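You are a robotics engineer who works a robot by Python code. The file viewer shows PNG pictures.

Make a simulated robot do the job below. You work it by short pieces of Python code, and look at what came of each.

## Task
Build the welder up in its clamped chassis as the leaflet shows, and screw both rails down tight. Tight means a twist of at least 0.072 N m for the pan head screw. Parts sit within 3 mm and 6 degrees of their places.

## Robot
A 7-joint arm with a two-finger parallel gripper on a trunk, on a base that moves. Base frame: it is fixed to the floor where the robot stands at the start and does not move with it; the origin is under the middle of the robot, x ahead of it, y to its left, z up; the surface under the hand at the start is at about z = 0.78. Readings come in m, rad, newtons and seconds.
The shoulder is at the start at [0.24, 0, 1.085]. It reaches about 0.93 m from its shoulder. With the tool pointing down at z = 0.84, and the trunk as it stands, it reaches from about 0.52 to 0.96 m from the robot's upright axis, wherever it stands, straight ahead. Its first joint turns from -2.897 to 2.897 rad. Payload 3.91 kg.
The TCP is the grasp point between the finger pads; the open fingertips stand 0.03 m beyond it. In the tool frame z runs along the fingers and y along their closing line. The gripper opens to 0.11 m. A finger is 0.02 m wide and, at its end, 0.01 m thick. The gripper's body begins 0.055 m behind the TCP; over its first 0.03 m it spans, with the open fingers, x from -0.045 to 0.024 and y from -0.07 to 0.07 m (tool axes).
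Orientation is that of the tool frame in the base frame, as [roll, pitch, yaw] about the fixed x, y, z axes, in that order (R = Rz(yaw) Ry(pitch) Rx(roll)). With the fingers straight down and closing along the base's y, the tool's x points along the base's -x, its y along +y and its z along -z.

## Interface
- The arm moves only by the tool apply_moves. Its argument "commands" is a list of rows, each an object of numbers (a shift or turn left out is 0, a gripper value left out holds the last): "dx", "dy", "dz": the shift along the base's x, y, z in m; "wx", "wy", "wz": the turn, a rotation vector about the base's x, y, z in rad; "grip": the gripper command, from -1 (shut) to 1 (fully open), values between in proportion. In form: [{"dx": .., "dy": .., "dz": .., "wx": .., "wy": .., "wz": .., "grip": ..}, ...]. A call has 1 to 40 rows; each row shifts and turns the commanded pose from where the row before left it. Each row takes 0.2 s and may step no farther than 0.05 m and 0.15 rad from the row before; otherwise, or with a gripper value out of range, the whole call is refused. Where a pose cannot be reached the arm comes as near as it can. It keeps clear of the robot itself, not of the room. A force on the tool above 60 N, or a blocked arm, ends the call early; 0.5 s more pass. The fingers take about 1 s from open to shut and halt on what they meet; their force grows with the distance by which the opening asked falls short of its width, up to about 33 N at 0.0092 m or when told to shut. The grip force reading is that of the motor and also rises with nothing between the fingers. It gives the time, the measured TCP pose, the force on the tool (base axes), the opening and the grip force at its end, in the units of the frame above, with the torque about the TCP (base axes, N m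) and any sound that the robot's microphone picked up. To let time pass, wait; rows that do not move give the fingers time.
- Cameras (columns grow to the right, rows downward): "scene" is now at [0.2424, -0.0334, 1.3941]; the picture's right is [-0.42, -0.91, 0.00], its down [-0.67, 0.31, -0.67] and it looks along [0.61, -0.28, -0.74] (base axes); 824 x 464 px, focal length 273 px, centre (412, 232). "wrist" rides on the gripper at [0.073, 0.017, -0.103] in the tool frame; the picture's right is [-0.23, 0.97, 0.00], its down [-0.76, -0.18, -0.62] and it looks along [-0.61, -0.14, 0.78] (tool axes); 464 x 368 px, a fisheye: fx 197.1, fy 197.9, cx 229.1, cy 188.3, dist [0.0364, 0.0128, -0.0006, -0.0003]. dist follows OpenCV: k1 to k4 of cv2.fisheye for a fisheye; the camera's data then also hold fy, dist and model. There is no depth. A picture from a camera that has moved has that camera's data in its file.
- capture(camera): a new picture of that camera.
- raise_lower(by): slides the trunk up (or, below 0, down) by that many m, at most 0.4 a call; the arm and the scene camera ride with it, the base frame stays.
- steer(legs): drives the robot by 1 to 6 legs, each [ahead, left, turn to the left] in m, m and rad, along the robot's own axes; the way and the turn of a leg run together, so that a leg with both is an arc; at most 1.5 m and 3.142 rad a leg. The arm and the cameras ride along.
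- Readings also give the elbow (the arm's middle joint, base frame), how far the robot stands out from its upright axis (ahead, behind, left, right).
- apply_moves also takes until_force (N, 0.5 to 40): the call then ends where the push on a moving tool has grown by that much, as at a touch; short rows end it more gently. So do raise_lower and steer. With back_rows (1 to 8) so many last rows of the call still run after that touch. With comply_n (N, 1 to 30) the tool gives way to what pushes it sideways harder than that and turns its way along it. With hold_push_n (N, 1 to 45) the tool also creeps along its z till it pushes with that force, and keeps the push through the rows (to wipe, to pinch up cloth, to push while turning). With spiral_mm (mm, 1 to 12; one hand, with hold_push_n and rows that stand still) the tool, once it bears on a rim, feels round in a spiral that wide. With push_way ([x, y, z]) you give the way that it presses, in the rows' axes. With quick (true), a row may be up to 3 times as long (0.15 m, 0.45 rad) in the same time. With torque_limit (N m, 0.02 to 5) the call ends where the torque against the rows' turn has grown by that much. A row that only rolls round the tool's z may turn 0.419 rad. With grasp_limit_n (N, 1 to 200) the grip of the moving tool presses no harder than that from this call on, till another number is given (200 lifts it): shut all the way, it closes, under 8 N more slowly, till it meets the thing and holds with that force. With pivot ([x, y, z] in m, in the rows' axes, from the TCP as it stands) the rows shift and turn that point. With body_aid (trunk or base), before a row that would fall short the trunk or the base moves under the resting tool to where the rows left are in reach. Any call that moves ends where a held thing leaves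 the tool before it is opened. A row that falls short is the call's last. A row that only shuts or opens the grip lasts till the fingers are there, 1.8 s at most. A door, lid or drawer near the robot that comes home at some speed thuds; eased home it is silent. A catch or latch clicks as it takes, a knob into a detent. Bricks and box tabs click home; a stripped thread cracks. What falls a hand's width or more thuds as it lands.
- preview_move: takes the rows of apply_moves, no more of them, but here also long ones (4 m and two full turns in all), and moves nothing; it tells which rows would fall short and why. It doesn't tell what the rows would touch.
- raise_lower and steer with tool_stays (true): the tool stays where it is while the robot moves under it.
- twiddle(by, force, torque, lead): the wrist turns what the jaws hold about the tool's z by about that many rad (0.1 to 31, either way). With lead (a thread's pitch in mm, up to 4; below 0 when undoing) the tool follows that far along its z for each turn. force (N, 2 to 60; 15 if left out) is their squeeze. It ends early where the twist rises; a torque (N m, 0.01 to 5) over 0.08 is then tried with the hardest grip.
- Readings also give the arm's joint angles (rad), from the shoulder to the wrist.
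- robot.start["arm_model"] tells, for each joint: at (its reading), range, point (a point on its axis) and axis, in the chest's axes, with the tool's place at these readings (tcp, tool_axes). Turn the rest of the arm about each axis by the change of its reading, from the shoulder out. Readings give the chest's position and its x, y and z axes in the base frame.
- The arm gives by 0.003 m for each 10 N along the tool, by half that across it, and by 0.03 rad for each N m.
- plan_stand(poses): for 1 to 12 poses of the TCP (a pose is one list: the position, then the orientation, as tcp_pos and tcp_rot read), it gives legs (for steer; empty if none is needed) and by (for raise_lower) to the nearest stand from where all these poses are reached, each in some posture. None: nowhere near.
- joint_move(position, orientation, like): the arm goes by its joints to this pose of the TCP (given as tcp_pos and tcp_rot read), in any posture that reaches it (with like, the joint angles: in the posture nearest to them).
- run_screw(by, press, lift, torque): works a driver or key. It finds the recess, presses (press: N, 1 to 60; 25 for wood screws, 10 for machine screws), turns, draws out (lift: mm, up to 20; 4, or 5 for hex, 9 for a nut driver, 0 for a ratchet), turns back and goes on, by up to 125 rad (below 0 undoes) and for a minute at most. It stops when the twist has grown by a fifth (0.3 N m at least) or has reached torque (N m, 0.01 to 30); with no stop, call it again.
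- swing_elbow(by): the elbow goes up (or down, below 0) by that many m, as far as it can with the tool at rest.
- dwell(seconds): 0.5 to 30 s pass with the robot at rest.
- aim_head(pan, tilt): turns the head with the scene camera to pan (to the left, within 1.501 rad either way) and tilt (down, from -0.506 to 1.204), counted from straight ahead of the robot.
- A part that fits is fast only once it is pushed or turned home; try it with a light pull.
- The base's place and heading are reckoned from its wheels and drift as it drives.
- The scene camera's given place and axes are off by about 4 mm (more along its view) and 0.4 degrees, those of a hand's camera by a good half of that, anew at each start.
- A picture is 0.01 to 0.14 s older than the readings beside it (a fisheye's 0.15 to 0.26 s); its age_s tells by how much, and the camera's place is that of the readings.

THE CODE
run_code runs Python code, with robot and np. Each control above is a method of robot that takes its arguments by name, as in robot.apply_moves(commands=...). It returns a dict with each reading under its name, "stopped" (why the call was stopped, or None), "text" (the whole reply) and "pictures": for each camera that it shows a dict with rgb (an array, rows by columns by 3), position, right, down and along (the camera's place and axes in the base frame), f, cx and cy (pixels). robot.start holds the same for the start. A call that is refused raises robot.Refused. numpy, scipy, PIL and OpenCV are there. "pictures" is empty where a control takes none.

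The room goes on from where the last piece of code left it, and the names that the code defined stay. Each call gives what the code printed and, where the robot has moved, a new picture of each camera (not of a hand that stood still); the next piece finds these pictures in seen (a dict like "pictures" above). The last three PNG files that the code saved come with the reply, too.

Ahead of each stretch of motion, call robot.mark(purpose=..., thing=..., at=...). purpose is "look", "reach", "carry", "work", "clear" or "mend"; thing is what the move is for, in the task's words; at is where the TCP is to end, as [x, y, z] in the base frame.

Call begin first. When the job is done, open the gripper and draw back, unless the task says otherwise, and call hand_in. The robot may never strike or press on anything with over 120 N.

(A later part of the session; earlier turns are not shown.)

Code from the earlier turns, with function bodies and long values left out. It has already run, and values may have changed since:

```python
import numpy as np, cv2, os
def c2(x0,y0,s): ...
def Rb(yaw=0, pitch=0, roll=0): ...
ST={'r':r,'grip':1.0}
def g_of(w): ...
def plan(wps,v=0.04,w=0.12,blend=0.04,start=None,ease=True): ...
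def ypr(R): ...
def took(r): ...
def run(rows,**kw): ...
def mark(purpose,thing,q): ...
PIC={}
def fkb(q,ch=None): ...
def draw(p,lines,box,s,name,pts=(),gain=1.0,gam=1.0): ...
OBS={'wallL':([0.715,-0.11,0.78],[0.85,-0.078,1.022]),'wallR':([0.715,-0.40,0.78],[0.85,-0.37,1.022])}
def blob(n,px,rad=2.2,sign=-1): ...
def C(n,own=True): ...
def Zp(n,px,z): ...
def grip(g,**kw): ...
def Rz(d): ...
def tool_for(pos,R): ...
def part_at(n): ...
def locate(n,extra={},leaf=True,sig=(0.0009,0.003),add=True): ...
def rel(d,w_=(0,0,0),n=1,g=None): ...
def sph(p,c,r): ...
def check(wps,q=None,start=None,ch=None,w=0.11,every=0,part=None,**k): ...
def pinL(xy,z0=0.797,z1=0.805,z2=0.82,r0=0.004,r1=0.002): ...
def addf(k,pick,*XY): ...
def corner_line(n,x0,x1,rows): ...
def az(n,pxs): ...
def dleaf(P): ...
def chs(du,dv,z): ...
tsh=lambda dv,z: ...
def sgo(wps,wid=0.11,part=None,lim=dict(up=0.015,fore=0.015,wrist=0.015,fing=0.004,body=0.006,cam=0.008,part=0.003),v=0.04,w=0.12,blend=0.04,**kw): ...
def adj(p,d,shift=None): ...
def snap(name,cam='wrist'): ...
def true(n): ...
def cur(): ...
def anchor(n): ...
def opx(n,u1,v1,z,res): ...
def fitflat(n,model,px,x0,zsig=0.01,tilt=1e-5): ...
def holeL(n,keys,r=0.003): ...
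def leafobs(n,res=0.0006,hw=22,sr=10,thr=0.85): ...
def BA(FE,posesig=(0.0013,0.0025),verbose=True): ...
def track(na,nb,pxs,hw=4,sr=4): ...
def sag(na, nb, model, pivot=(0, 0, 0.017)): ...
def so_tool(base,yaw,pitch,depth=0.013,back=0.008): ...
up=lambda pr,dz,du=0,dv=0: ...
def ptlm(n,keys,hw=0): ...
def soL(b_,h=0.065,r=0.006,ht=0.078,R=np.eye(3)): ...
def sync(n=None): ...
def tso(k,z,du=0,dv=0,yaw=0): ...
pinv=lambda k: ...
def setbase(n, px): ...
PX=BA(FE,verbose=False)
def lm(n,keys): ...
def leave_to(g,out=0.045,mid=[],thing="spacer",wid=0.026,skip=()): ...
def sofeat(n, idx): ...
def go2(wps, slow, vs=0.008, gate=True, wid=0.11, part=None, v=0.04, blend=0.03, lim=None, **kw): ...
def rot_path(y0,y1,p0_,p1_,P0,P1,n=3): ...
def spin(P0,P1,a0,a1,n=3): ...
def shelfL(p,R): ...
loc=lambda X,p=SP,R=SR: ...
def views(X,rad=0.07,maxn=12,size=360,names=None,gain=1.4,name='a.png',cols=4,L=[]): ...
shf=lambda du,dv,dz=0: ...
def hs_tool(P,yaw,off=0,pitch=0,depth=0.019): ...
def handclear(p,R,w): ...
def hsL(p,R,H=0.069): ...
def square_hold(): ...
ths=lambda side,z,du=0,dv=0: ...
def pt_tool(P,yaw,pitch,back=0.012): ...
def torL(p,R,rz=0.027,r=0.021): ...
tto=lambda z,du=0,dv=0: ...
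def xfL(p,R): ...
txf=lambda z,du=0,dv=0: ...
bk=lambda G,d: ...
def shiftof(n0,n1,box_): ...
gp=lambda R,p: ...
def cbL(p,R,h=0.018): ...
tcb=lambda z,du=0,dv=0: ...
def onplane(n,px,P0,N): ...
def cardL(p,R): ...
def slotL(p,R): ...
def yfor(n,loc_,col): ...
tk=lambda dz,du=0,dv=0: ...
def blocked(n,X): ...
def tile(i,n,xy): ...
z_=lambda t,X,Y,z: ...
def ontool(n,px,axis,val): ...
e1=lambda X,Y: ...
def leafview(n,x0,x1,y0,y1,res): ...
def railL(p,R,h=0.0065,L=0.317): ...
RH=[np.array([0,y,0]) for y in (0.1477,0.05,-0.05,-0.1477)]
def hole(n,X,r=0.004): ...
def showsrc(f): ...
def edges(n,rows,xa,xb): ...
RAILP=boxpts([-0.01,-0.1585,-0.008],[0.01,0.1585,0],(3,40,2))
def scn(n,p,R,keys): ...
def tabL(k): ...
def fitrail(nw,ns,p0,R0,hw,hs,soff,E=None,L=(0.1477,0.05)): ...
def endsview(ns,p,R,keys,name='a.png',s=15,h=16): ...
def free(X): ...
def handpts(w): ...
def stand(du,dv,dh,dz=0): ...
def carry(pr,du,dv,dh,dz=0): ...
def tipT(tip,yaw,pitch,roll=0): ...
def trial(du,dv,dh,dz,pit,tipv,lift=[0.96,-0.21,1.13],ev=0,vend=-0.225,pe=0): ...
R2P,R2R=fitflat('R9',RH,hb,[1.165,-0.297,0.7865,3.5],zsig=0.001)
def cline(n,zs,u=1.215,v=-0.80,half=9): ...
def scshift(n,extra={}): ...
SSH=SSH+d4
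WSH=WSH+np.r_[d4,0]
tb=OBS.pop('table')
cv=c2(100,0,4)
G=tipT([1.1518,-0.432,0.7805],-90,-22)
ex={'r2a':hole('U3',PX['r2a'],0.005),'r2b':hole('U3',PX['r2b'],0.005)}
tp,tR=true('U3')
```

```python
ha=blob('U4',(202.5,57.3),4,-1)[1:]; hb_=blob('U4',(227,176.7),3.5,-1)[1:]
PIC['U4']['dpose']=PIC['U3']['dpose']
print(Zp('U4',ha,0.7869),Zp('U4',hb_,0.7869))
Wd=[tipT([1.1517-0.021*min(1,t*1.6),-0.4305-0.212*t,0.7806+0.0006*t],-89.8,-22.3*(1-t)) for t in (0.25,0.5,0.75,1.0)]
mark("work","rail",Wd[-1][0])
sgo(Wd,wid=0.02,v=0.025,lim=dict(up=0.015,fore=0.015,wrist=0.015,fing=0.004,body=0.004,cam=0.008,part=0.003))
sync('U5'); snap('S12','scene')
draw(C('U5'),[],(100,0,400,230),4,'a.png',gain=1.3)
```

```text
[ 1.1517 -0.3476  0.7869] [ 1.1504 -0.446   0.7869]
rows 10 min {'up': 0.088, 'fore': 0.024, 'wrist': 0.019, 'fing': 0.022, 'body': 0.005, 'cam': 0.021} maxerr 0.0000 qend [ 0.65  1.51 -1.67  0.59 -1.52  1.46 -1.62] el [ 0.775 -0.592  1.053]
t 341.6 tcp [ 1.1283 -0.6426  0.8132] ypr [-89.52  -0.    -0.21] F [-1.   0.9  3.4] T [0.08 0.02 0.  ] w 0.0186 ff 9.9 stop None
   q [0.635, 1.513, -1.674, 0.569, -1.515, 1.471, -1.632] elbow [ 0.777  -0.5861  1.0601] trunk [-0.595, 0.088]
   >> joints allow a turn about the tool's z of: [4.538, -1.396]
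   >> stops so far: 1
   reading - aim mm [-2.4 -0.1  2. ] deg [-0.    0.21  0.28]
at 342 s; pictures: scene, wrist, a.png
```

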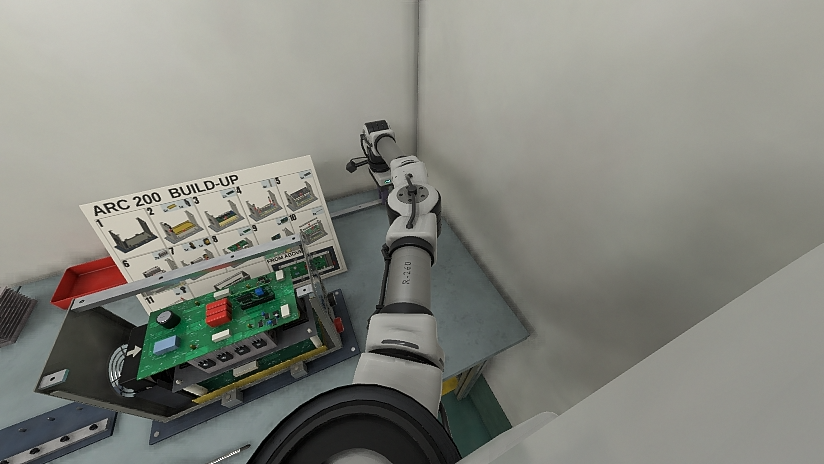

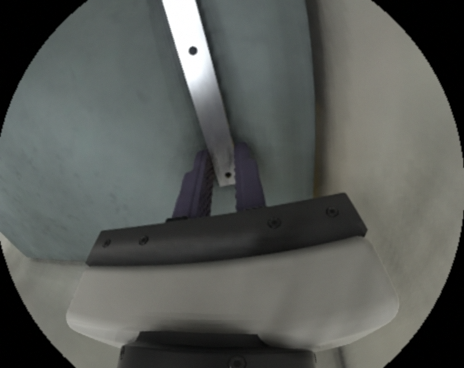

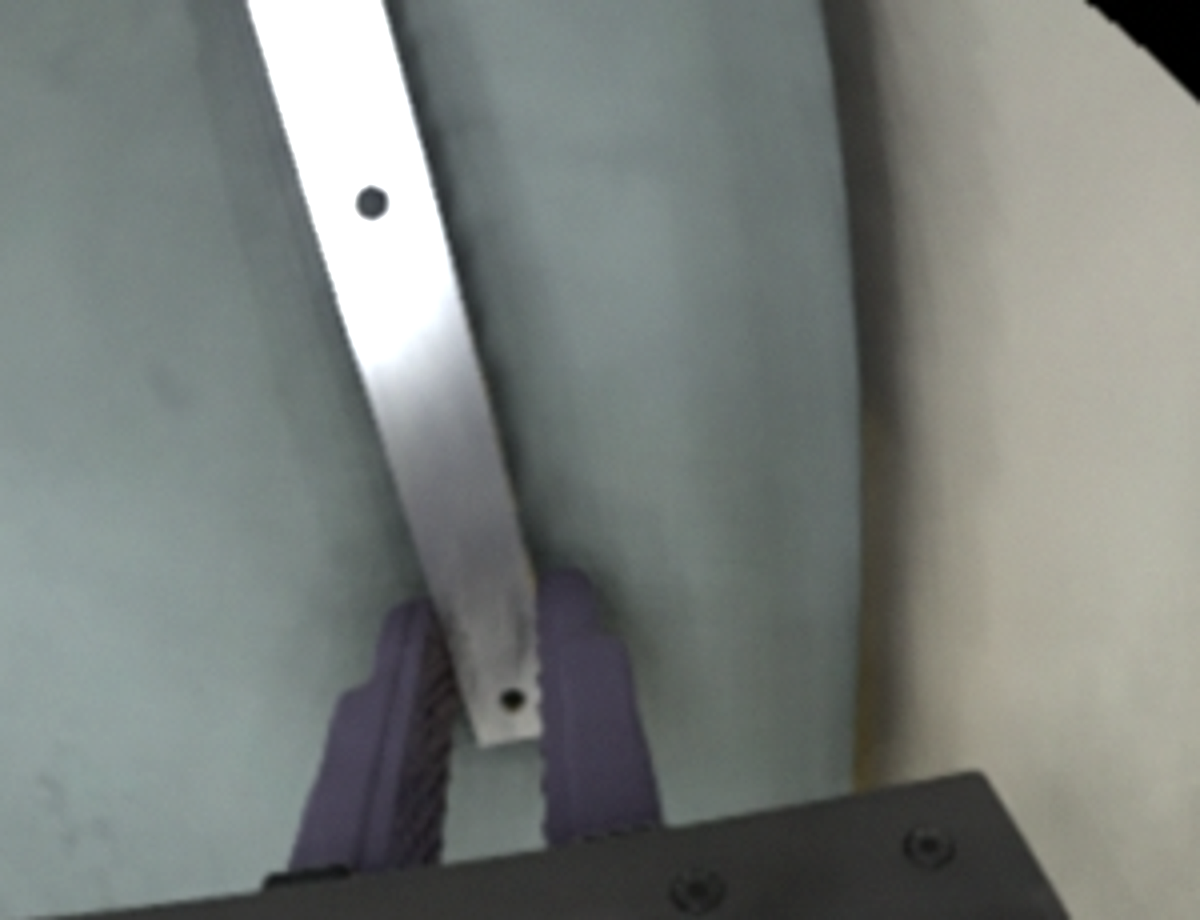

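```python
ha=blob('U5',(192.6,50.2),5,-1)[1:]; hb_=blob('U5',(227.6,174.5),3.5,-1)[1:]
pr,Rr=fitflat('U5',[RH[2],RH[3]],[ha,hb_],[1.13,-0.51,0.7869,0],zsig=0.003)
tp,tR=true('U5'); print(tp,ypr(tR),pr+Rr@RH[0])
yawr=np.degrees(np.arctan2(Rr[1,0],Rr[0,0]))
M=(np.array([pr[0],pr[1],tp[2]+0.001]),Rb(-90+yawr))
mark("reach","rail",M[0])
grip(g_of(0.038),grasp_limit_n=200); anchor('U5')
sgo([(tp+[0,0.02,0.005],M[1]),(M[0]+[0,-0.02,0.004],M[1]),M],wid=0.038,v=0.03,blend=0.02)
run(rel([0,0,0]))
sync('U6')
draw(C('U6'),railL(pr,Rr),(100,0,400,230),4,'a.png',gain=1.3)
```

```text
U5 pose [ 1.1288 -0.5104  0.7853] yaw 0.05 tilt [0. 0.] res [-0.   -0.01  0.    0.01]
[ 1.1293 -0.6426  0.8125] [-89.686    0.0996  -0.3269] [ 1.1286 -0.3627  0.7853]
t 342.6 tcp [ 1.1292 -0.6402  0.8118] ypr [-89.52  -0.    -0.21] F [-0.3  0.1 -0.3] T [ 0.   -0.01  0.  ] w 0.0372 ff 0.0 stop None
   q [0.635, 1.51, -1.676, 0.569, -1.517, 1.47, -1.628] elbow [ 0.777  -0.5861  1.0601] trunk [-0.595, 0.088]
   >> mean force: [-0.09, 0.29, 0.9]
   >> joints allow a turn about the tool's z of: [4.538, -1.396]
   >> stops so far: 1
rows 7 min {'up': 0.112, 'fore': 0.022, 'wrist': 0.028, 'fing': 0.038, 'body': 0.027, 'cam': 0.036} maxerr 0.0001 qend [ 0.63  1.53 -1.69  0.93 -1.53  1.45 -1.26] el [ 0.778 -0.587  1.059]
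t 344.6 tcp [ 1.1274 -0.5086  0.8103] ypr [-90.15   0.06  -0.32] F [-0.3  0.3 -0.7] T [-0.03  0.01  0.01] w 0.0372 ff 0.2 stop None
   q [0.616, 1.527, -1.689, 0.909, -1.531, 1.456, -1.264] elbow [ 0.782  -0.5814  1.0609] trunk [-0.595, 0.088]
   >> joints allow a turn about the tool's z of: [4.189, -1.745]
   >> stops so far: 1
   reading - aim mm [-1.4  1.9 -3.2] deg [-0.06  0.32 -0.2 ]
t 344.8 tcp [ 1.1274 -0.5086  0.8102] ypr [-90.15   0.06  -0.32] F [-0.1  0.6 -0.3] T [-0.01  0.02  0.01] w 0.0372 ff 0.1 stop None
   q [0.618, 1.527, -1.689, 0.909, -1.531, 1.456, -1.264] elbow [ 0.782  -0.5814  1.0609] trunk [-0.595, 0.088]
   >> mean force: [0.8, -0.44, 0.23]
   >> joints allow a turn about the tool's z of: [4.189, -1.745]
   >> stops so far: 1
at 345 s; pictures: scene, wrist, a.png
```

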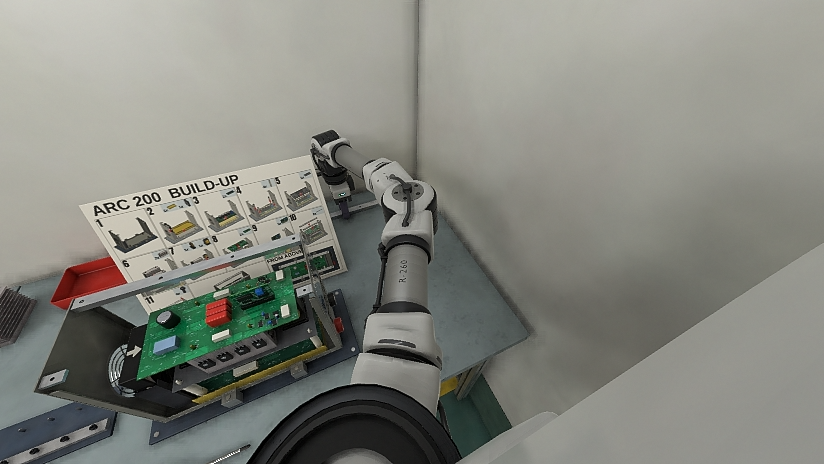

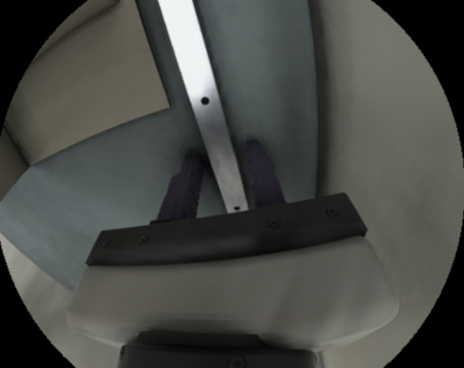

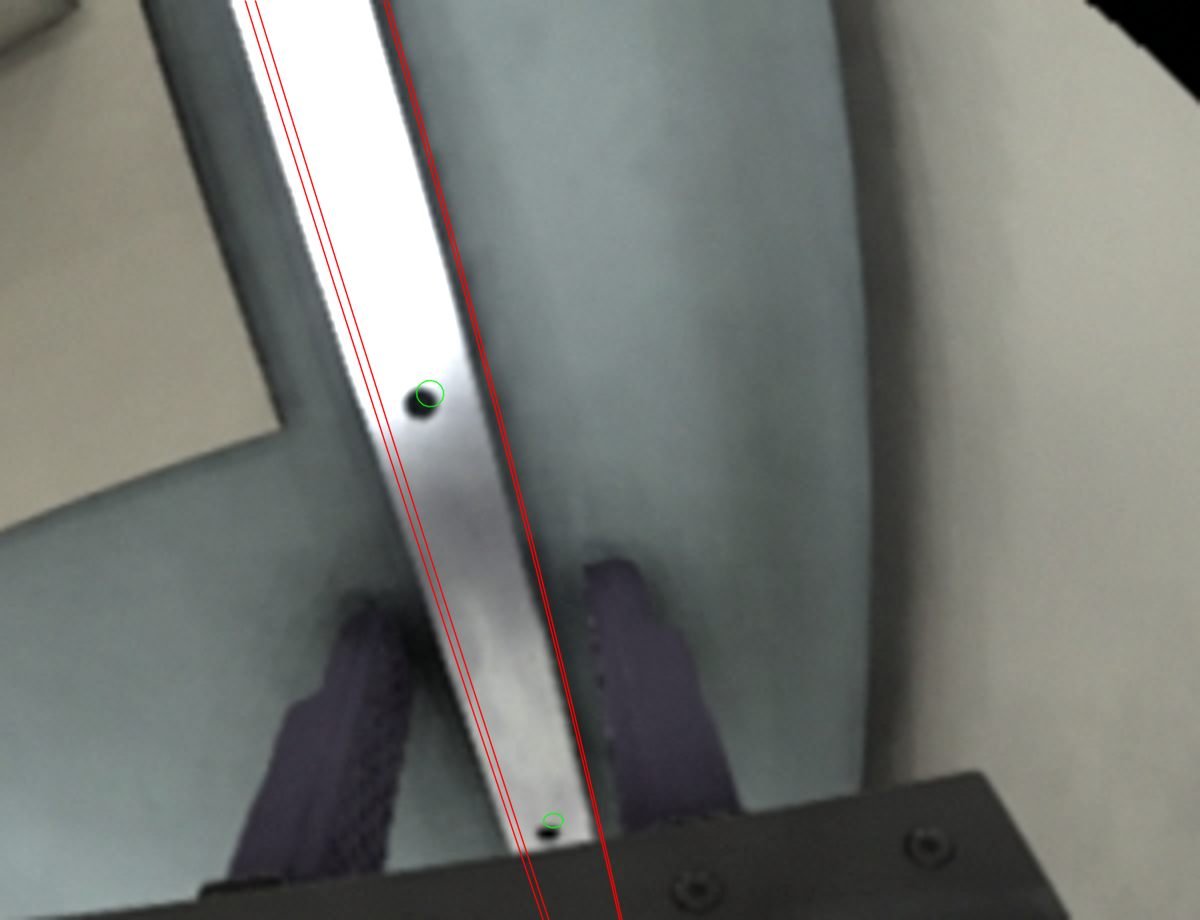

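```python
ha=blob('U6',(205,100.4),5,-1)[1:]; hb_=blob('U6',(236.6,207.7),3,-1)[1:]
for z in (0.0212,0.0226,0.024,0.0255):
    a,b=ontool('U6',ha,2,z),ontool('U6',hb_,2,z); print(z,a,b,(a+b)/2,np.linalg.norm(a-b))
print(ontool('U6',c2(100,0,4)(285,430),2,0.028), true('U6'))
```

```text
0.0212 [ 0.0488 -0.0004  0.0212] [-0.0492  0.      0.0212] [-0.0002 -0.0002  0.0212] 0.09800081632313071
0.0226 [ 0.0485 -0.0007  0.0226] [-0.0505 -0.0002  0.0226] [-0.001  -0.0004  0.0226] 0.09900126261821109
0.024 [ 0.0482 -0.0009  0.024 ] [-0.0519 -0.0004  0.024 ] [-0.0019 -0.0006  0.024 ] 0.10010124874345974
0.0255 [ 0.0479 -0.0012  0.0255] [-0.0533 -0.0007  0.0255] [-0.0027 -0.0009  0.0255] 0.10120123517032784
[ 0.0497 -0.0262  0.028 ] (array([ 1.1281, -0.5094,  0.8122]), array([[ 0.004 ,  1.    , -0.0068],
       [ 1.    , -0.004 , -0.0037],
       [-0.0038, -0.0068, -1.    ]]))
at 345 s; pictures: none, as the robot has not moved
```

```python
r=run(rel([0,-0.0016,-0.0016])+rel([0,0,0]))
sync('U7')
ha=blob('U7',(205,99),5,-1)[1:]; hb_=blob('U7',(236.6,207.7),3,-1)[1:]
for z in (0.0212,0.0226,0.024):
    a,b=ontool('U7',ha,2,z),ontool('U7',hb_,2,z); print(z,a,b,(a+b)/2,np.linalg.norm(a-b))
grip(-1,grasp_limit_n=200)
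sync('U8'); h8=blob('U8',(205,98),5,-1)[1:]; print(h8,ontool('U8',h8,2,0.0226))
```

```text
t 345.3 tcp [ 1.1275 -0.5094  0.8112] ypr [-90.15   0.06  -0.32] F [-0.1 -1.4  0.2] T [ 0.01 -0.03  0.  ] w 0.0372 ff 0.1 stop None
   q [0.616, 1.525, -1.691, 0.902, -1.531, 1.454, -1.269] elbow [ 0.7827 -0.5846  1.0584] trunk [-0.595, 0.088]
   >> joints allow a turn about the tool's z of: [4.189, -1.745]
   >> stops so far: 1
0.0212 [ 0.0493 -0.0003  0.0212] [-0.0492  0.0001  0.0212] [ 0.     -0.0001  0.0212] 0.09850081217939272
0.0226 [ 0.049  -0.0005  0.0226] [-0.0505 -0.0001  0.0226] [-0.0008 -0.0003  0.0226] 0.09950080401685206
0.024 [ 0.0487 -0.0007  0.024 ] [-0.0519 -0.0004  0.024 ] [-0.0016 -0.0006  0.024 ] 0.10060044731510888
t 346.3 tcp [ 1.1274 -0.5092  0.8111] ypr [-90.15   0.06  -0.32] F [-0.   1.   0.8] T [-0.    0.01  0.03] w 0.0179 ff 33.0 stop None
   q [0.616, 1.524, -1.691, 0.902, -1.531, 1.454, -1.269] elbow [ 0.7829 -0.5822  1.0576] trunk [-0.595, 0.088]
   >> mean force: [0.25, 0.12, 0.13]
   >> joints allow a turn about the tool's z of: [4.189, -1.745]
   >> stops so far: 1
(np.float64(204.88677168853755), np.float64(98.75970428560441)) [ 0.0497 -0.0002  0.0226]
at 346 s; pictures: scene, wrist
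```

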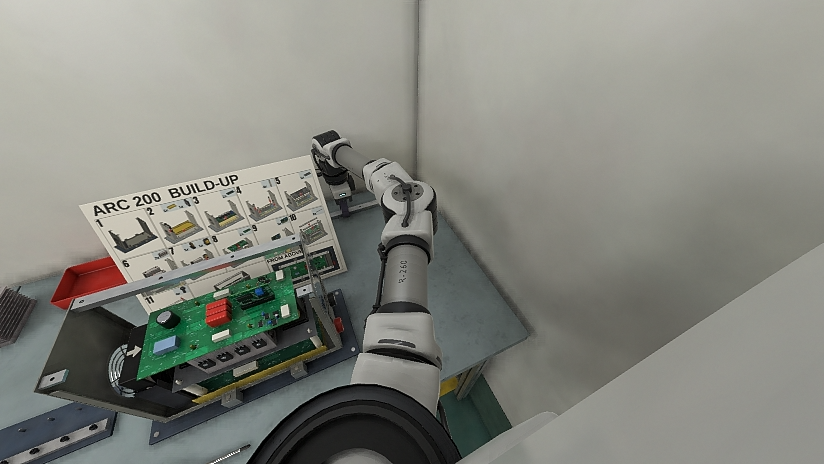

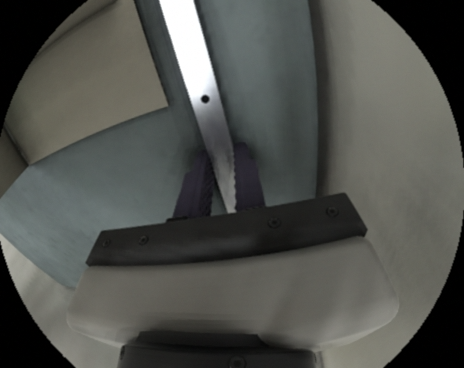

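```python
hR=np.c_[[0,1.,0],[1.,0,0],[0,0,-1.]]
ST['held']=(np.array([-0.0005,-0.0002,0.0232]),hR)
anchor('U8'); tp,tR=true('U8')
RN=np.array([0.7256,-0.2373,1.027]); RNR=Rz(-0.42)
mark("carry","rail",tool_for(RN,RNR)[0])
r1,p1=plan([(tp+[0,0,0.012],tR)],0.006,0.05,0.002,start=ST['cmd'],ease=False)
Wl=[(np.array([1.128,-0.522,0.90]),Rb(-90)),(np.array([1.122,-0.525,1.045]),Rb(-90))]
check(Wl,start=p1[-1],w=0.02,part=RAILP,every=2,v=0.03)
r2,p2=plan(Wl,0.03,0.1,0.03,start=p1[-1])
r=run(r1+r2); ST['cmd']=p2[-1]
sync('U9'); print(blob('U9',(205,98),5,-1))
```

```text
0 [ 1.1282 -0.5119  0.8361] [ 0.64  1.56 -1.68  0.94 -1.52  1.49 -1.25] el [ 0.777 -0.589  1.071] err 0.0000 {'fore': 0.023, 'wrist': 0.028, 'body': 0.028, 'cam': 0.036, 'part': 0.013}
2 [ 1.1279 -0.5196  0.8883] [ 0.65  1.63 -1.64  0.94 -1.48  1.55 -1.27] el [ 0.774 -0.593  1.098] err 0.0000 {'fore': 0.039, 'body': 0.027, 'part': 0.013}
4 [ 1.126  -0.523   0.9492] [ 0.65  1.71 -1.6   0.92 -1.44  1.63 -1.28] el [ 0.772 -0.591  1.128] err 0.0000 {'body': 0.03, 'part': 0.011}
6 [ 1.1235 -0.5243  1.0091] [ 0.63  1.79 -1.57  0.87 -1.4   1.71 -1.31] el [ 0.771 -0.582  1.157] err 0.0000 {'body': 0.032, 'part': 0.008}
8 [ 1.122 -0.525  1.045] [ 0.61  1.85 -1.57  0.81 -1.37  1.76 -1.34] el [ 0.771 -0.572  1.176] err 0.0000 {'body': 0.034, 'part': 0.007}
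rows 9 min {'up': 0.114, 'fore': 0.023, 'wrist': 0.028, 'fing': 0.043, 'body': 0.026, 'cam': 0.036, 'part': 0.007} maxerr 0.0000 qend [ 0.61  1.85 -1.57  0.81 -1.37  1.76 -1.34] el [ 0.771 -0.572  1.176]
t 348.9 tcp [ 1.1212 -0.5253  1.0428] ypr [-89.64  -0.29   0.38] F [-0.2  0.3 -1.4] T [-0.    0.01 -0.02] w 0.0179 ff 32.7 stop None
   q [0.606, 1.831, -1.552, 0.799, -1.391, 1.756, -1.349] elbow [ 0.7722 -0.5721  1.1728] trunk [-0.595, 0.088]
   >> joints allow a turn about the tool's z of: [4.363, -1.571]
   >> stops so far: 1
('U9', np.float64(204.90308093075794), np.float64(98.95559927355676))
at 349 s; pictures: scene, wrist
```

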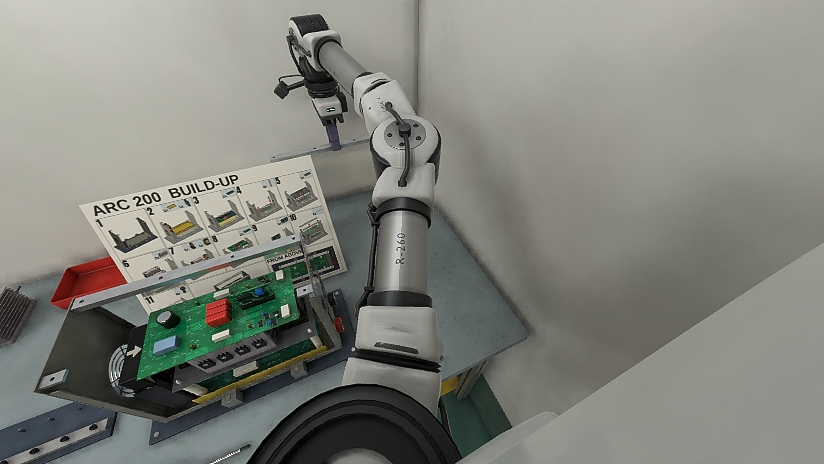

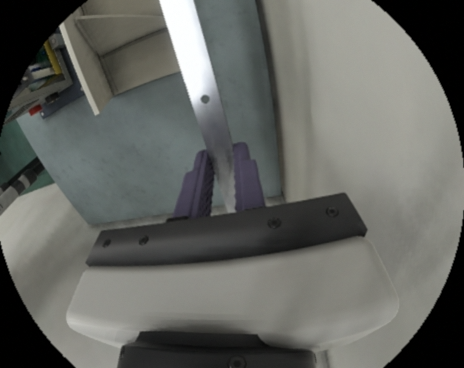

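```python
OBS['table']=tb
def trial2(du,dv):
    ch=stand(du,dv,0,0.086); st=carry(ST['cmd'],du,dv,0,0.086); print('==',du,dv,'shoulder',np.round(fkb(ST['r']['joint angles'],ch)[2][1],3))
    H=tool_for(RN+[0,0,0.018],RNR)
    q1,p1=check([(np.array([0.95,st[0][1]*0.7-0.237*0.3,1.125]),H[1]),up(H,0.035,0.02),H],start=st,ch=ch,w=0.02,part=RAILP)
    OBS['railN']=([0.714,-0.397,1.018],[0.737,-0.078,1.028])
    q,pp=q1,p1
    for sv,hl in [(0.16,'tabRF'),(0.04,'tabRN'),(0.12,'tabLF'),(0.08,'tabLN')]:
        R_=Rb(-90); S_=(np.array([0.762,sv,0.83]),R_); h=np.array(PX[hl])
        q,pp=check([up(pp,0.04),(np.array([0.765,-0.02,1.10]),R_),up(S_,0.17),S_],q=q,start=pp,ch=ch,w=0.025)
        q,pp=check([up(S_,0.17),(np.array([0.765,0.0,1.10]),R_),(h+[0,0,0.075],R_),(h+[0,0,0.045],R_)],q=q,start=pp,ch=ch,w=0.025)
    OBS.pop('railN')
OBS.pop('strip',None); OBS.pop('rack',None)
for a in [(-0.065,0.23),(-0.065,0.33),(-0.11,0.33),(-0.11,0.40)]: trial2(*a)
```

```text
== -0.065 0.23 shoulder [ 0.399 -0.177  1.164]
rows 11 min {'up': 0.178, 'fore': 0.132, 'wrist': 0.127, 'fing': 0.043, 'body': 0.104, 'cam': 0.122, 'part': 0.01} maxerr 0.0000 qend [ 1.4   1.78 -1.31  2.33 -1.24  1.61 -0.59] el [ 0.496 -0.515  1.249]
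rows 18 min {'up': 0.056, 'fore': 0.036, 'wrist': 0.192, 'fing': 0.018, 'body': 0.103, 'cam': 0.141} maxerr 0.0000 qend [ 0.13  1.54 -1.88  1.77 -1.67  1.28  0.1 ] el [ 0.76  -0.186  1.142]
rows 22 min {'up': 0.065, 'fore': 0.047, 'wrist': 0.193, 'fing': 0.012, 'body': 0.097, 'cam': 0.135} maxerr 0.0000 qend [ 1.4   1.76 -1.43  1.83 -1.35  1.66 -1.1 ] el [ 0.5   -0.517  1.237]
rows 20 min {'up': 0.056, 'fore': 0.001, 'wrist': 0.072, 'fing': 0.02, 'body': 0.069, 'cam': 0.143} maxerr 0.0000 qend [ 0.47  1.55 -1.91  2.02 -1.75  1.28  0.03] el [ 0.738 -0.304  1.144]
rows 19 min {'up': 0.065, 'fore': 0.015, 'wrist': 0.074, 'fing': 0.01, 'body': 0.069, 'cam': 0.133} maxerr 0.0000 qend [ 1.69  1.72 -1.34  2.16 -1.32  1.67 -1.05] el [ 0.398 -0.533  1.227]
rows 21 min {'up': 0.058, 'fore': 0.026, 'wrist': 0.152, 'fing': 0.018, 'body': 0.103, 'cam': 0.141} maxerr 0.0000 qend [ 0.24  1.55 -1.89  1.86 -1.69  1.27  0.09] el [ 0.758 -0.225  1.145]
rows 14 min {'up': 0.067, 'fore': 0.037, 'wrist': 0.153, 'fing': 0.013, 'body': 0.098, 'cam': 0.145} maxerr 0.0000 qend [ 0.82  1.77 -1.41  1.96 -1.32  1.64 -0.4 ] el [ 0.667 -0.408  1.242]
rows 13 min {'up': 0.053, 'fore': 0.011, 'wrist': 0.112, 'fing': 0.021, 'body': 0.094, 'cam': 0.144} maxerr 0.0000 qend [ 0.36  1.53 -1.89  1.95 -1.73  1.29  0.06] el [ 0.749 -0.266  1.14 ]
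rows 13 min {'up': 0.061, 'fore': 0.023, 'wrist': 0.114, 'fing': 0.013, 'body': 0.098, 'cam': 0.145} maxerr 0.0000 qend [ 0.94  1.76 -1.31  2.31 -1.25  1.63 -0.16] el [ 0.637 -0.438  1.243]
== -0.065 0.33 shoulder [ 0.399 -0.077  1.164]
rows 11 min {'up': 0.199, 'fore': 0.132, 'wrist': 0.127, 'fing': 0.043, 'body': 0.104, 'cam': 0.122, 'part': 0.01} maxerr 0.0000 qend [ 1.62  1.77 -1.34  2.23 -1.27  1.62 -0.91] el [ 0.421 -0.429  1.244]
rows 18 min {'up': 0.064, 'fore': 0.041, 'wrist': 0.192, 'fing': 0.018, 'body': 0.103, 'cam': 0.141} maxerr 0.0000 qend [ 0.4   1.57 -1.92  1.99 -1.72  1.26  0.05] el [ 0.745 -0.182  1.151]
rows 22 min {'up': 0.072, 'fore': 0.052, 'wrist': 0.193, 'fing': 0.012, 'body': 0.097, 'cam': 0.135} maxerr 0.0000 qend [ 1.47  1.77 -1.47  1.64 -1.37  1.65 -1.37] el [ 0.476 -0.423  1.238]
rows 20 min {'up': 0.063, 'fore': 0.003, 'wrist': 0.072, 'fing': 0.02, 'body': 0.069, 'cam': 0.143} maxerr 0.0000 qend [ 0.75  1.56 -1.94  2.16 -1.79  1.27 -0.12] el [ 0.688 -0.295  1.149]
rows 19 min {'up': 0.073, 'fore': 0.016, 'wrist': 0.074, 'fing': 0.01, 'body': 0.069, 'cam': 0.133} maxerr 0.0000 qend [ 1.77  1.74 -1.4   1.95 -1.35  1.66 -1.35] el [ 0.368 -0.431  1.232]
rows 21 min {'up': 0.065, 'fore': 0.029, 'wrist': 0.152, 'fing': 0.018, 'body': 0.103, 'cam': 0.141} maxerr 0.0000 qend [ 0.51  1.57 -1.93  2.06 -1.74  1.25  0.01] el [ 0.731 -0.221  1.153]
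rows 14 min {'up': 0.073, 'fore': 0.04, 'wrist': 0.153, 'fing': 0.013, 'body': 0.098, 'cam': 0.145} maxerr 0.0000 qend [ 1.07  1.77 -1.4   1.99 -1.32  1.64 -0.61] el [ 0.604 -0.365  1.242]
rows 13 min {'up': 0.058, 'fore': 0.013, 'wrist': 0.112, 'fing': 0.021, 'body': 0.094, 'cam': 0.144} maxerr 0.0000 qend [ 0.64  1.55 -1.93  2.11 -1.77  1.28 -0.05] el [ 0.711 -0.26   1.146]
rows 13 min {'up': 0.067, 'fore': 0.025, 'wrist': 0.114, 'fing': 0.013, 'body': 0.098, 'cam': 0.145} maxerr 0.0000 qend [ 1.26  1.75 -1.29  2.34 -1.24  1.64 -0.44] el [ 0.545 -0.4    1.239]
== -0.11 0.33 shoulder [ 0.354 -0.077  1.164]
rows 10 min {'up': 0.21, 'fore': 0.176, 'wrist': 0.171, 'fing': 0.051, 'body': 0.104, 'cam': 0.14, 'part': 0.01} maxerr 0.0001 qend [ 1.5   1.78 -1.39  2.1  -1.3   1.62 -0.92] el [ 0.417 -0.424  1.246]
rows 18 min {'up': 0.057, 'fore': 0.037, 'wrist': 0.192, 'fing': 0.018, 'body': 0.103, 'cam': 0.141} maxerr 0.0000 qend [ 0.39  1.55 -1.89  1.85 -1.69  1.27 -0.08] el [ 0.701 -0.179  1.144]
rows 22 min {'up': 0.065, 'fore': 0.048, 'wrist': 0.193, 'fing': 0.012, 'body': 0.097, 'cam': 0.135} maxerr 0.0000 qend [ 1.34  1.77 -1.51  1.47 -1.37  1.65 -1.41] el [ 0.475 -0.41   1.239]
rows 20 min {'up': 0.071, 'fore': 0.001, 'wrist': 0.072, 'fing': 0.02, 'body': 0.069, 'cam': 0.143} maxerr 0.0000 qend [ 0.73  1.54 -1.9   2.02 -1.75  1.29 -0.23] el [ 0.649 -0.286  1.142]
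rows 19 min {'up': 0.08, 'fore': 0.014, 'wrist': 0.074, 'fing': 0.01, 'body': 0.069, 'cam': 0.133} maxerr 0.0000 qend [ 1.65  1.75 -1.43  1.83 -1.36  1.66 -1.35] el [ 0.368 -0.432  1.235]
rows 21 min {'up': 0.06, 'fore': 0.025, 'wrist': 0.152, 'fing': 0.018, 'body': 0.103, 'cam': 0.141} maxerr 0.0000 qend [ 0.5   1.55 -1.9   1.92 -1.71  1.27 -0.12] el [ 0.688 -0.216  1.145]
rows 14 min {'up': 0.068, 'fore': 0.037, 'wrist': 0.153, 'fing': 0.013, 'body': 0.098, 'cam': 0.145} maxerr 0.0000 qend [ 0.98  1.78 -1.44  1.83 -1.34  1.64 -0.68] el [ 0.583 -0.346  1.243]
rows 13 min {'up': 0.061, 'fore': 0.011, 'wrist': 0.112, 'fing': 0.021, 'body': 0.094, 'cam': 0.144} maxerr 0.0000 qend [ 0.62  1.54 -1.89  1.97 -1.74  1.29 -0.17] el [ 0.669 -0.253  1.141]
rows 13 min {'up': 0.069, 'fore': 0.023, 'wrist': 0.114, 'fing': 0.013, 'body': 0.098, 'cam': 0.145} maxerr 0.0000 qend [ 1.18  1.77 -1.34  2.2  -1.28  1.63 -0.5 ] el [ 0.524 -0.387  1.242]
== -0.11 0.4 shoulder [ 0.354 -0.007  1.164]
rows 10 min {'up': 0.203, 'fore': 0.175, 'wrist': 0.17, 'fing': 0.051, 'body': 0.104, 'cam': 0.14, 'part': 0.01} maxerr 0.0001 qend [ 1.59  1.78 -1.41  1.99 -1.32  1.63 -1.12] el [ 0.386 -0.358  1.245]
rows 18 min {'up': 0.066, 'fore': 0.039, 'wrist': 0.192, 'fing': 0.018, 'body': 0.103, 'cam': 0.141} maxerr 0.0000 qend [ 0.58  1.56 -1.91  1.96 -1.72  1.27 -0.15] el [ 0.676 -0.173  1.148]
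rows 22 min {'up': 0.074, 'fore': 0.05, 'wrist': 0.193, 'fing': 0.012, 'body': 0.097, 'cam': 0.135} maxerr 0.0000 qend [ 1.33  1.77 -1.54  1.28 -1.38  1.66 -1.6 ] el [ 0.477 -0.339  1.238]
rows 20 min {'up': 0.098, 'fore': 0.002, 'wrist': 0.072, 'fing': 0.02, 'body': 0.069, 'cam': 0.143} maxerr 0.0000 qend [ 0.91  1.54 -1.91  2.06 -1.76  1.29 -0.37] el [ 0.605 -0.267  1.143]
rows 19 min {'up': 0.106, 'fore': 0.016, 'wrist': 0.074, 'fing': 0.01, 'body': 0.069, 'cam': 0.133} maxerr 0.0000 qend [ 1.65  1.76 -1.47  1.65 -1.37  1.65 -1.54] el [ 0.366 -0.361  1.237]
rows 21 min {'up': 0.073, 'fore': 0.027, 'wrist': 0.152, 'fing': 0.018, 'body': 0.103, 'cam': 0.141} maxerr 0.0000 qend [ 0.69  1.56 -1.91  2.01 -1.73  1.27 -0.21] el [ 0.656 -0.207  1.148]
rows 14 min {'up': 0.081, 'fore': 0.038, 'wrist': 0.153, 'fing': 0.013, 'body': 0.098, 'cam': 0.145} maxerr 0.0000 qend [ 1.11  1.78 -1.45  1.8  -1.34  1.64 -0.84] el [ 0.546 -0.304  1.243]
rows 13 min {'up': 0.081, 'fore': 0.013, 'wrist': 0.112, 'fing': 0.021, 'body': 0.094, 'cam': 0.144} maxerr 0.0000 qend [ 0.81  1.54 -1.91  2.04 -1.76  1.29 -0.29] el [ 0.631 -0.24   1.142]
rows 13 min {'up': 0.089, 'fore': 0.025, 'wrist': 0.114, 'fing': 0.013, 'body': 0.098, 'cam': 0.145} maxerr 0.0000 qend [ 1.35  1.77 -1.35  2.18 -1.29  1.64 -0.7 ] el [ 0.469 -0.341  1.242]
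at 349 s; pictures: none, as the robot has not moved
```

```python
took(robot.raise_lower(by=0.086))
took(robot.steer(legs=[[-0.07,0.271,0.0]])); ST['cmd']=None
ST['stand']=5
snap('S13','scene'); d5=scshift('S13')
SSH=SSH+d5; WSH=WSH+np.r_[d5,0]; PIC['S13']['shift']=SSH.copy(); print(WSH,SSH)
sync('V0'); print(blob('V0',(205,98),5,-1),blob('V0',(205,98),5,1))
try: locate('V0',add=False)
except Exception as e: print(e)
```

```text
t 350.7 tcp [ 1.1219 -0.5259  1.1276] ypr [-89.64  -0.29   0.38] F [-0.6  0.2 -1.2] T [ 0.06 -0.02  0.03] w 0.0179 ff 32.9 stop None
   q [0.607, 1.829, -1.55, 0.803, -1.393, 1.756, -1.347] elbow [ 0.7708 -0.572   1.2573] trunk [-0.681, 0.002]
   >> stops so far: 1
t 353.5 tcp [ 1.0484 -0.2528  1.128 ] ypr [-89.52  -0.29   0.38] F [-0.8 -1.1 -1.2] T [ 0.02  0.01 -0.01] w 0.0179 ff 33.0 stop None
   q [0.606, 1.831, -1.55, 0.801, -1.393, 1.756, -1.347] elbow [ 0.6999 -0.3011  1.2567] trunk [-0.681, 0.001]
   >> stops so far: 1
S13 54 d [ 1.3  2.4 -0.8] rms 0.09
[-0.0021  0.0018 -0.0027 -0.0012] [-0.001   0.0016 -0.0027]
('V0', np.float64(217.6491975200442), np.float64(110.10306965762882)) ('V0', np.float64(203.85173254165915), np.float64(90.49455567676034))
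V0 leaf 10 rms 0.17 {}
   tool [ 1.0499 -0.2501  1.1284] [-89.65  -0.15   0.53] corr mm [-1.2  0.6 -0.9] deg [-0.06 -0.08 -0.15]
at 354 s; pictures: scene, wrist
```

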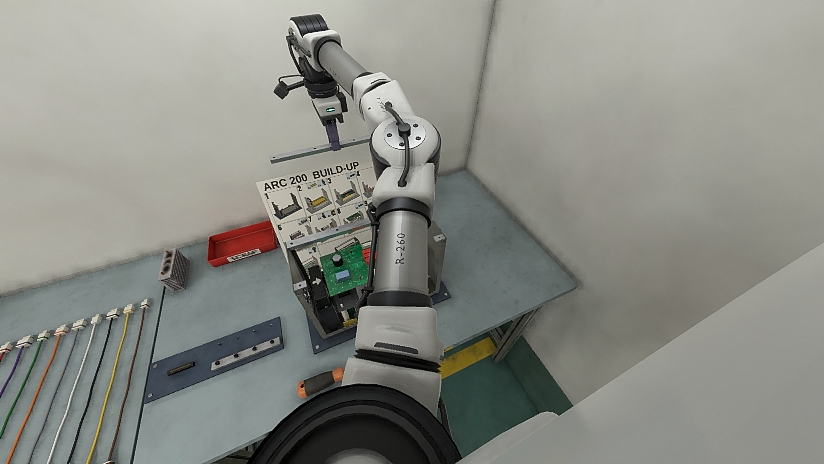

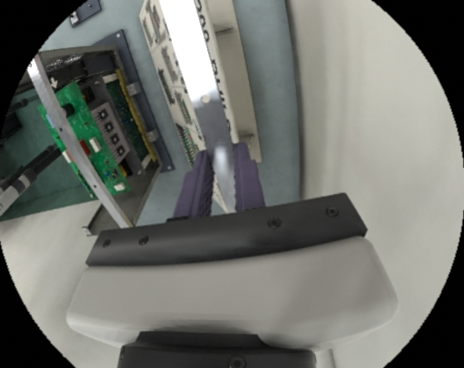

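```python
anchor('V0')
RN=np.array([0.7253,-0.2369,1.027]); RNR=Rz(-0.45)
H=tool_for(RN+[0,0,0.018],RNR)
W=[(np.array([0.93,-0.245,1.125]),H[1]),up(H,0.03,0.025),H]
mark("carry","rail",tool_for(RN,RNR)[0])
check(W,w=0.02,part=RAILP,v=0.033)
rows,path=plan(W,0.033,0.12,0.04,start=ST['cmd']); run(rows+[dict(dx=0.0)]); ST['cmd']=path[-1]
sync('V1'); snap('V1s','scene'); locate('V1',add=False)
p,R=part_at('V1'); print(p,np.degrees(np.arctan2(R[1,0],R[0,0])),p+R@RH[0],p+R@RH[3])
draw(C('V1'),railL(p,R),(0,0,464,368),2,'b.png',gain=1.2)
endsview('V1s',p,R,['tabLN','tabRN'])
```

```text
rows 12 min {'up': 0.184, 'fore': 0.138, 'wrist': 0.133, 'fing': 0.041, 'body': 0.104, 'cam': 0.129, 'part': 0.01} maxerr 0.0000 qend [ 1.49  1.78 -1.33  2.27 -1.26  1.62 -0.73] el [ 0.46  -0.481  1.246]
t 356.3 tcp [ 0.7252 -0.2343  1.0693] ypr [-90.54  -0.29   0.03] F [-0.   0.3 -1.3] T [ 0.01 -0.03  0.03] w 0.0179 ff 32.6 stop None
   q [1.487, 1.782, -1.333, 2.265, -1.255, 1.609, -0.737] elbow [ 0.4608 -0.4802  1.2484] trunk [-0.681, 0.001]
   >> joints allow a turn about the tool's z of: [1.222, -2.269]
   >> stops so far: 1
V1 leaf 29 rms 0.08 {}
   tool [ 0.7279 -0.2359  1.0705] [-90.64  -0.13   0.51] corr mm [-0.   1.5  0.7] deg [-0.13 -0.45 -0.12] ('true-aim mm', array([2.4, 0.5, 2.3]), array([ 0.13, -0.51, -0.2 ]))
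[ 0.7279 -0.2363  1.0473] -0.6456867550006906 [ 0.7295 -0.0886  1.0477] [ 0.7262 -0.384   1.047 ]
at 356 s; pictures: scene, wrist, b.png, a.png
```

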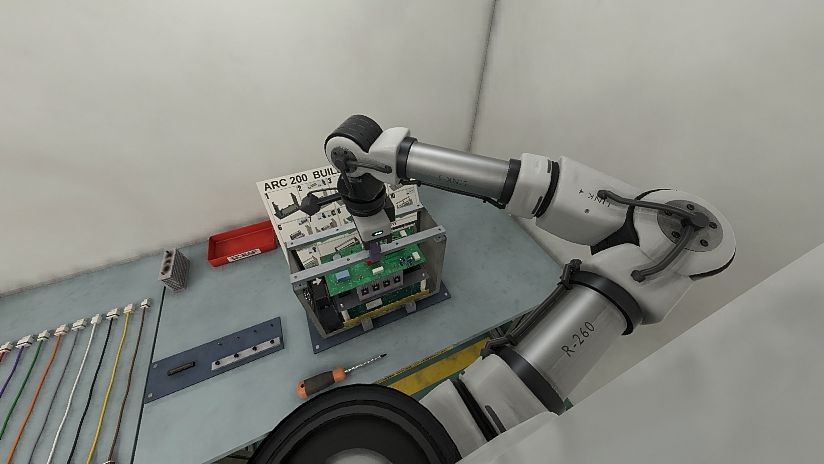

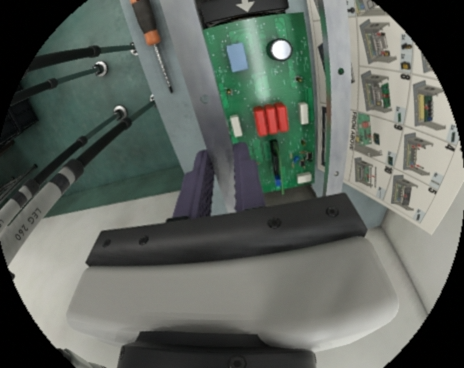

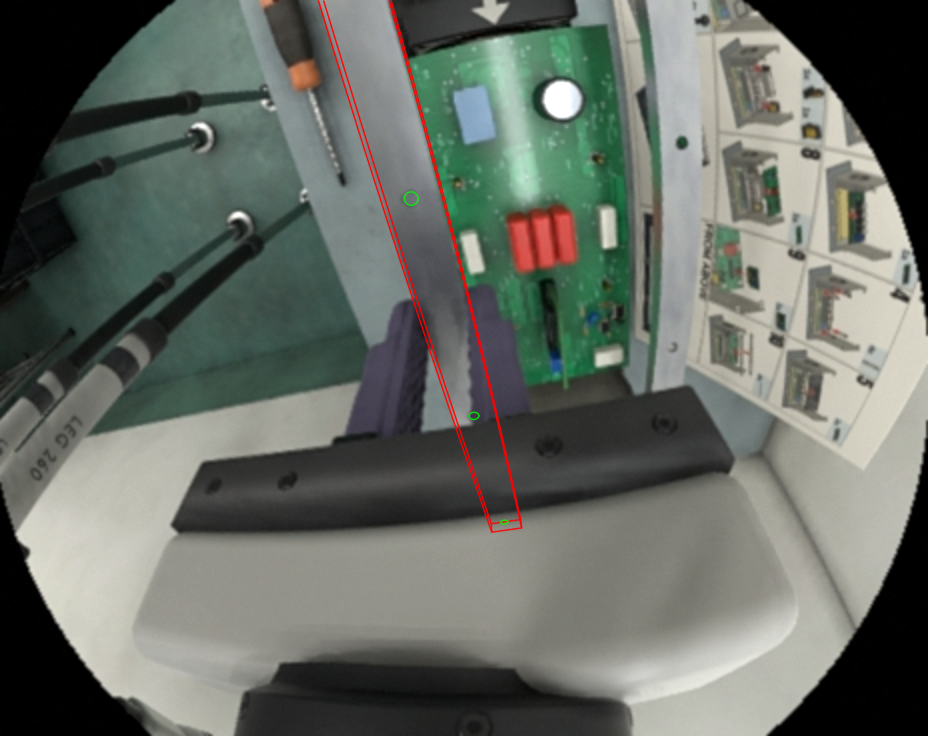

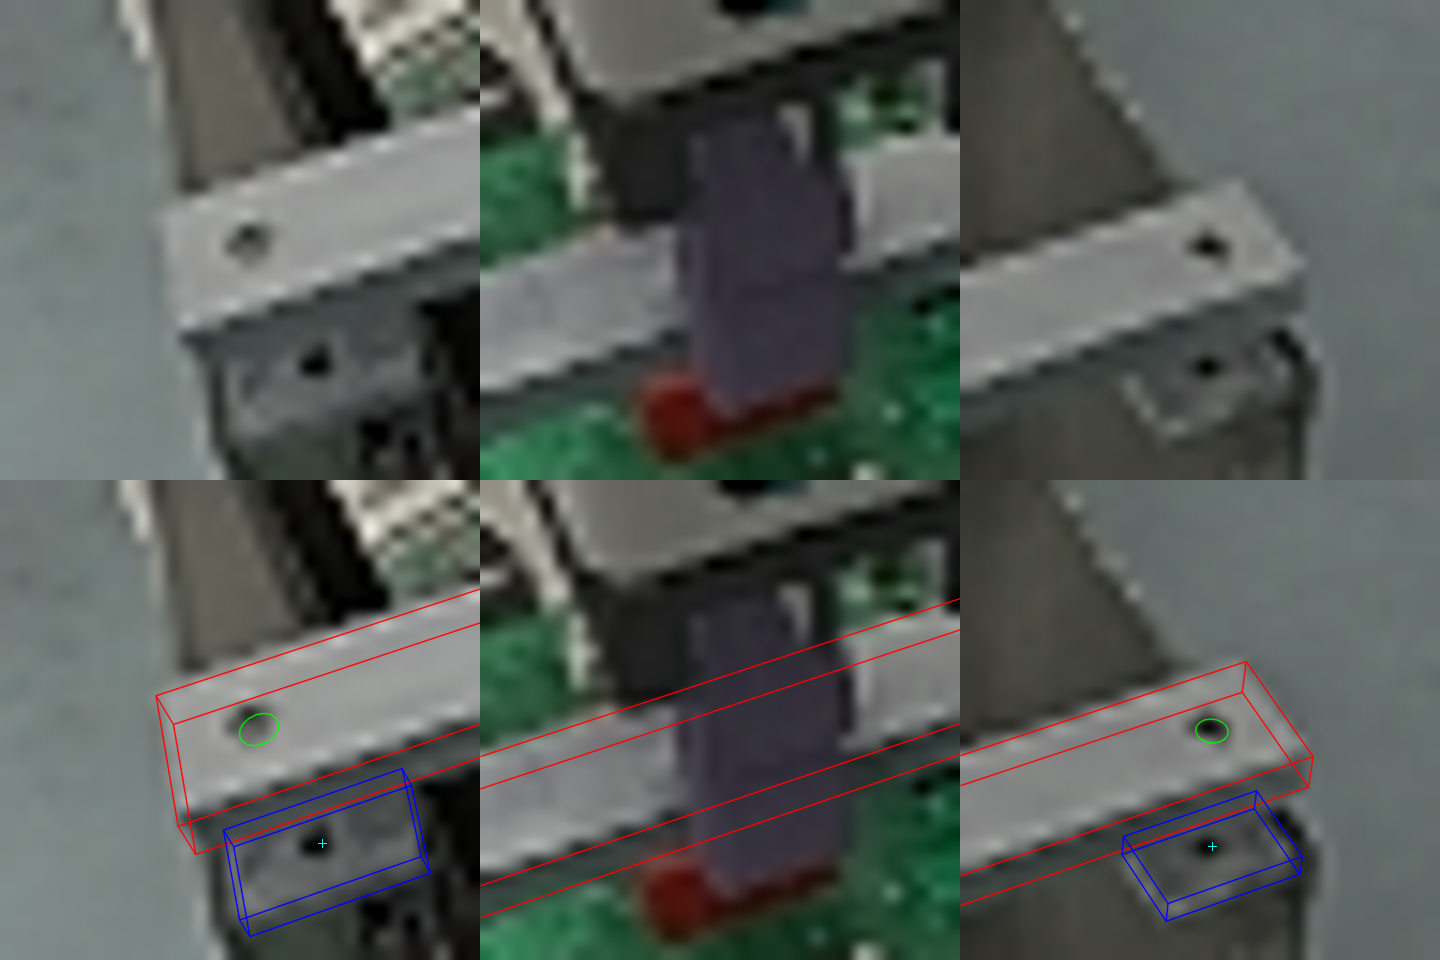

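```python
OFFS=np.array([-0.4,-0.3]); scn('V1s',p,R,['tabRN','tabLN'])
anchor('V1')
G=tool_for(RN+[-0.0003,0,0],RNR)
r=go2([up(G,0.016)],[up(G,-0.0035)],vs=0.003,gate=False,wid=0.02,v=0.004,until_force=4)
sync('V2'); snap('V2s','scene'); locate('V2',add=False); p,R=part_at('V2'); print(p,p+R@RH[0],p+R@RH[3])
scn('V2s',p,R,[]); endsview('V2s',p,R,['tabLN','tabRN'])
```

```text
tabRN [438.98 236.98] [-0.38  0.05]
tabLN [299.61 284.74] [-0.37  0.03]
[0.     0.1477 0.    ] [295.14 276.45] [-0.63 -0.68]
[0.   0.05 0.  ] [347.77 259.16] [-0.37 -0.49]
[ 0.   -0.05  0.  ] [396.52 243.19] [ 0.04 -0.33]
[ 0.     -0.1477  0.    ] [439.14 228.97] [-0.15 -0.26]
rows 8 min {'up': 0.254, 'fore': 0.201, 'wrist': 0.2, 'fing': 0.038, 'body': 0.085, 'cam': 0.119} maxerr 0.0001 qend [ 1.49  1.76 -1.39  2.3  -1.31  1.58 -0.72] el [ 0.461 -0.483  1.24 ]
t 358.7 tcp [ 0.7225 -0.235   1.0509] ypr [-89.97  -0.52  -0.61] F [-0.1  0.7  0.4] T [ 0.01 -0.05 -0.02] w 0.0179 ff 33.0 stop stopped in row 9: the force on the tool changed by as much as was asked; the commanded pose now lies on the row's line, as far along as the tool got
   q [1.491, 1.761, -1.372, 2.285, -1.286, 1.593, -0.742] elbow [ 0.4597 -0.4847  1.2406] trunk [-0.681, 0.001]
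   >> joints allow a turn about the tool's z of: [1.571, -2.269]
   >> stops so far: 1
   >> stopped in row 9: the force on the tool changed by as much as was asked; the commanded pose now lies on the row's line, as far along as the tool got
V2 leaf 30 rms 0.09 {}
   tool [ 0.723  -0.2349  1.0526] [-90.14  -0.33  -0.37] corr mm [-1.2  1.3 -0.2] deg [-0.07 -0.19 -0.17] 
[ 0.7227 -0.2353  1.0294] [ 0.723  -0.0876  1.0303] [ 0.7223 -0.383   1.0286]
[0.     0.1477 0.    ] [297.86 283.35] [-0.91 -1.77]
[0.   0.05 0.  ] [349.67 266.2 ] [-0.36 -1.11]
[ 0.   -0.05  0.  ] [397.33 250.45] [ 0.03 -0.42]
[ 0.     -0.1477  0.    ] [439.05 236.52] [-0.08  0.19]
at 359 s; pictures: scene, wrist, a.png
```

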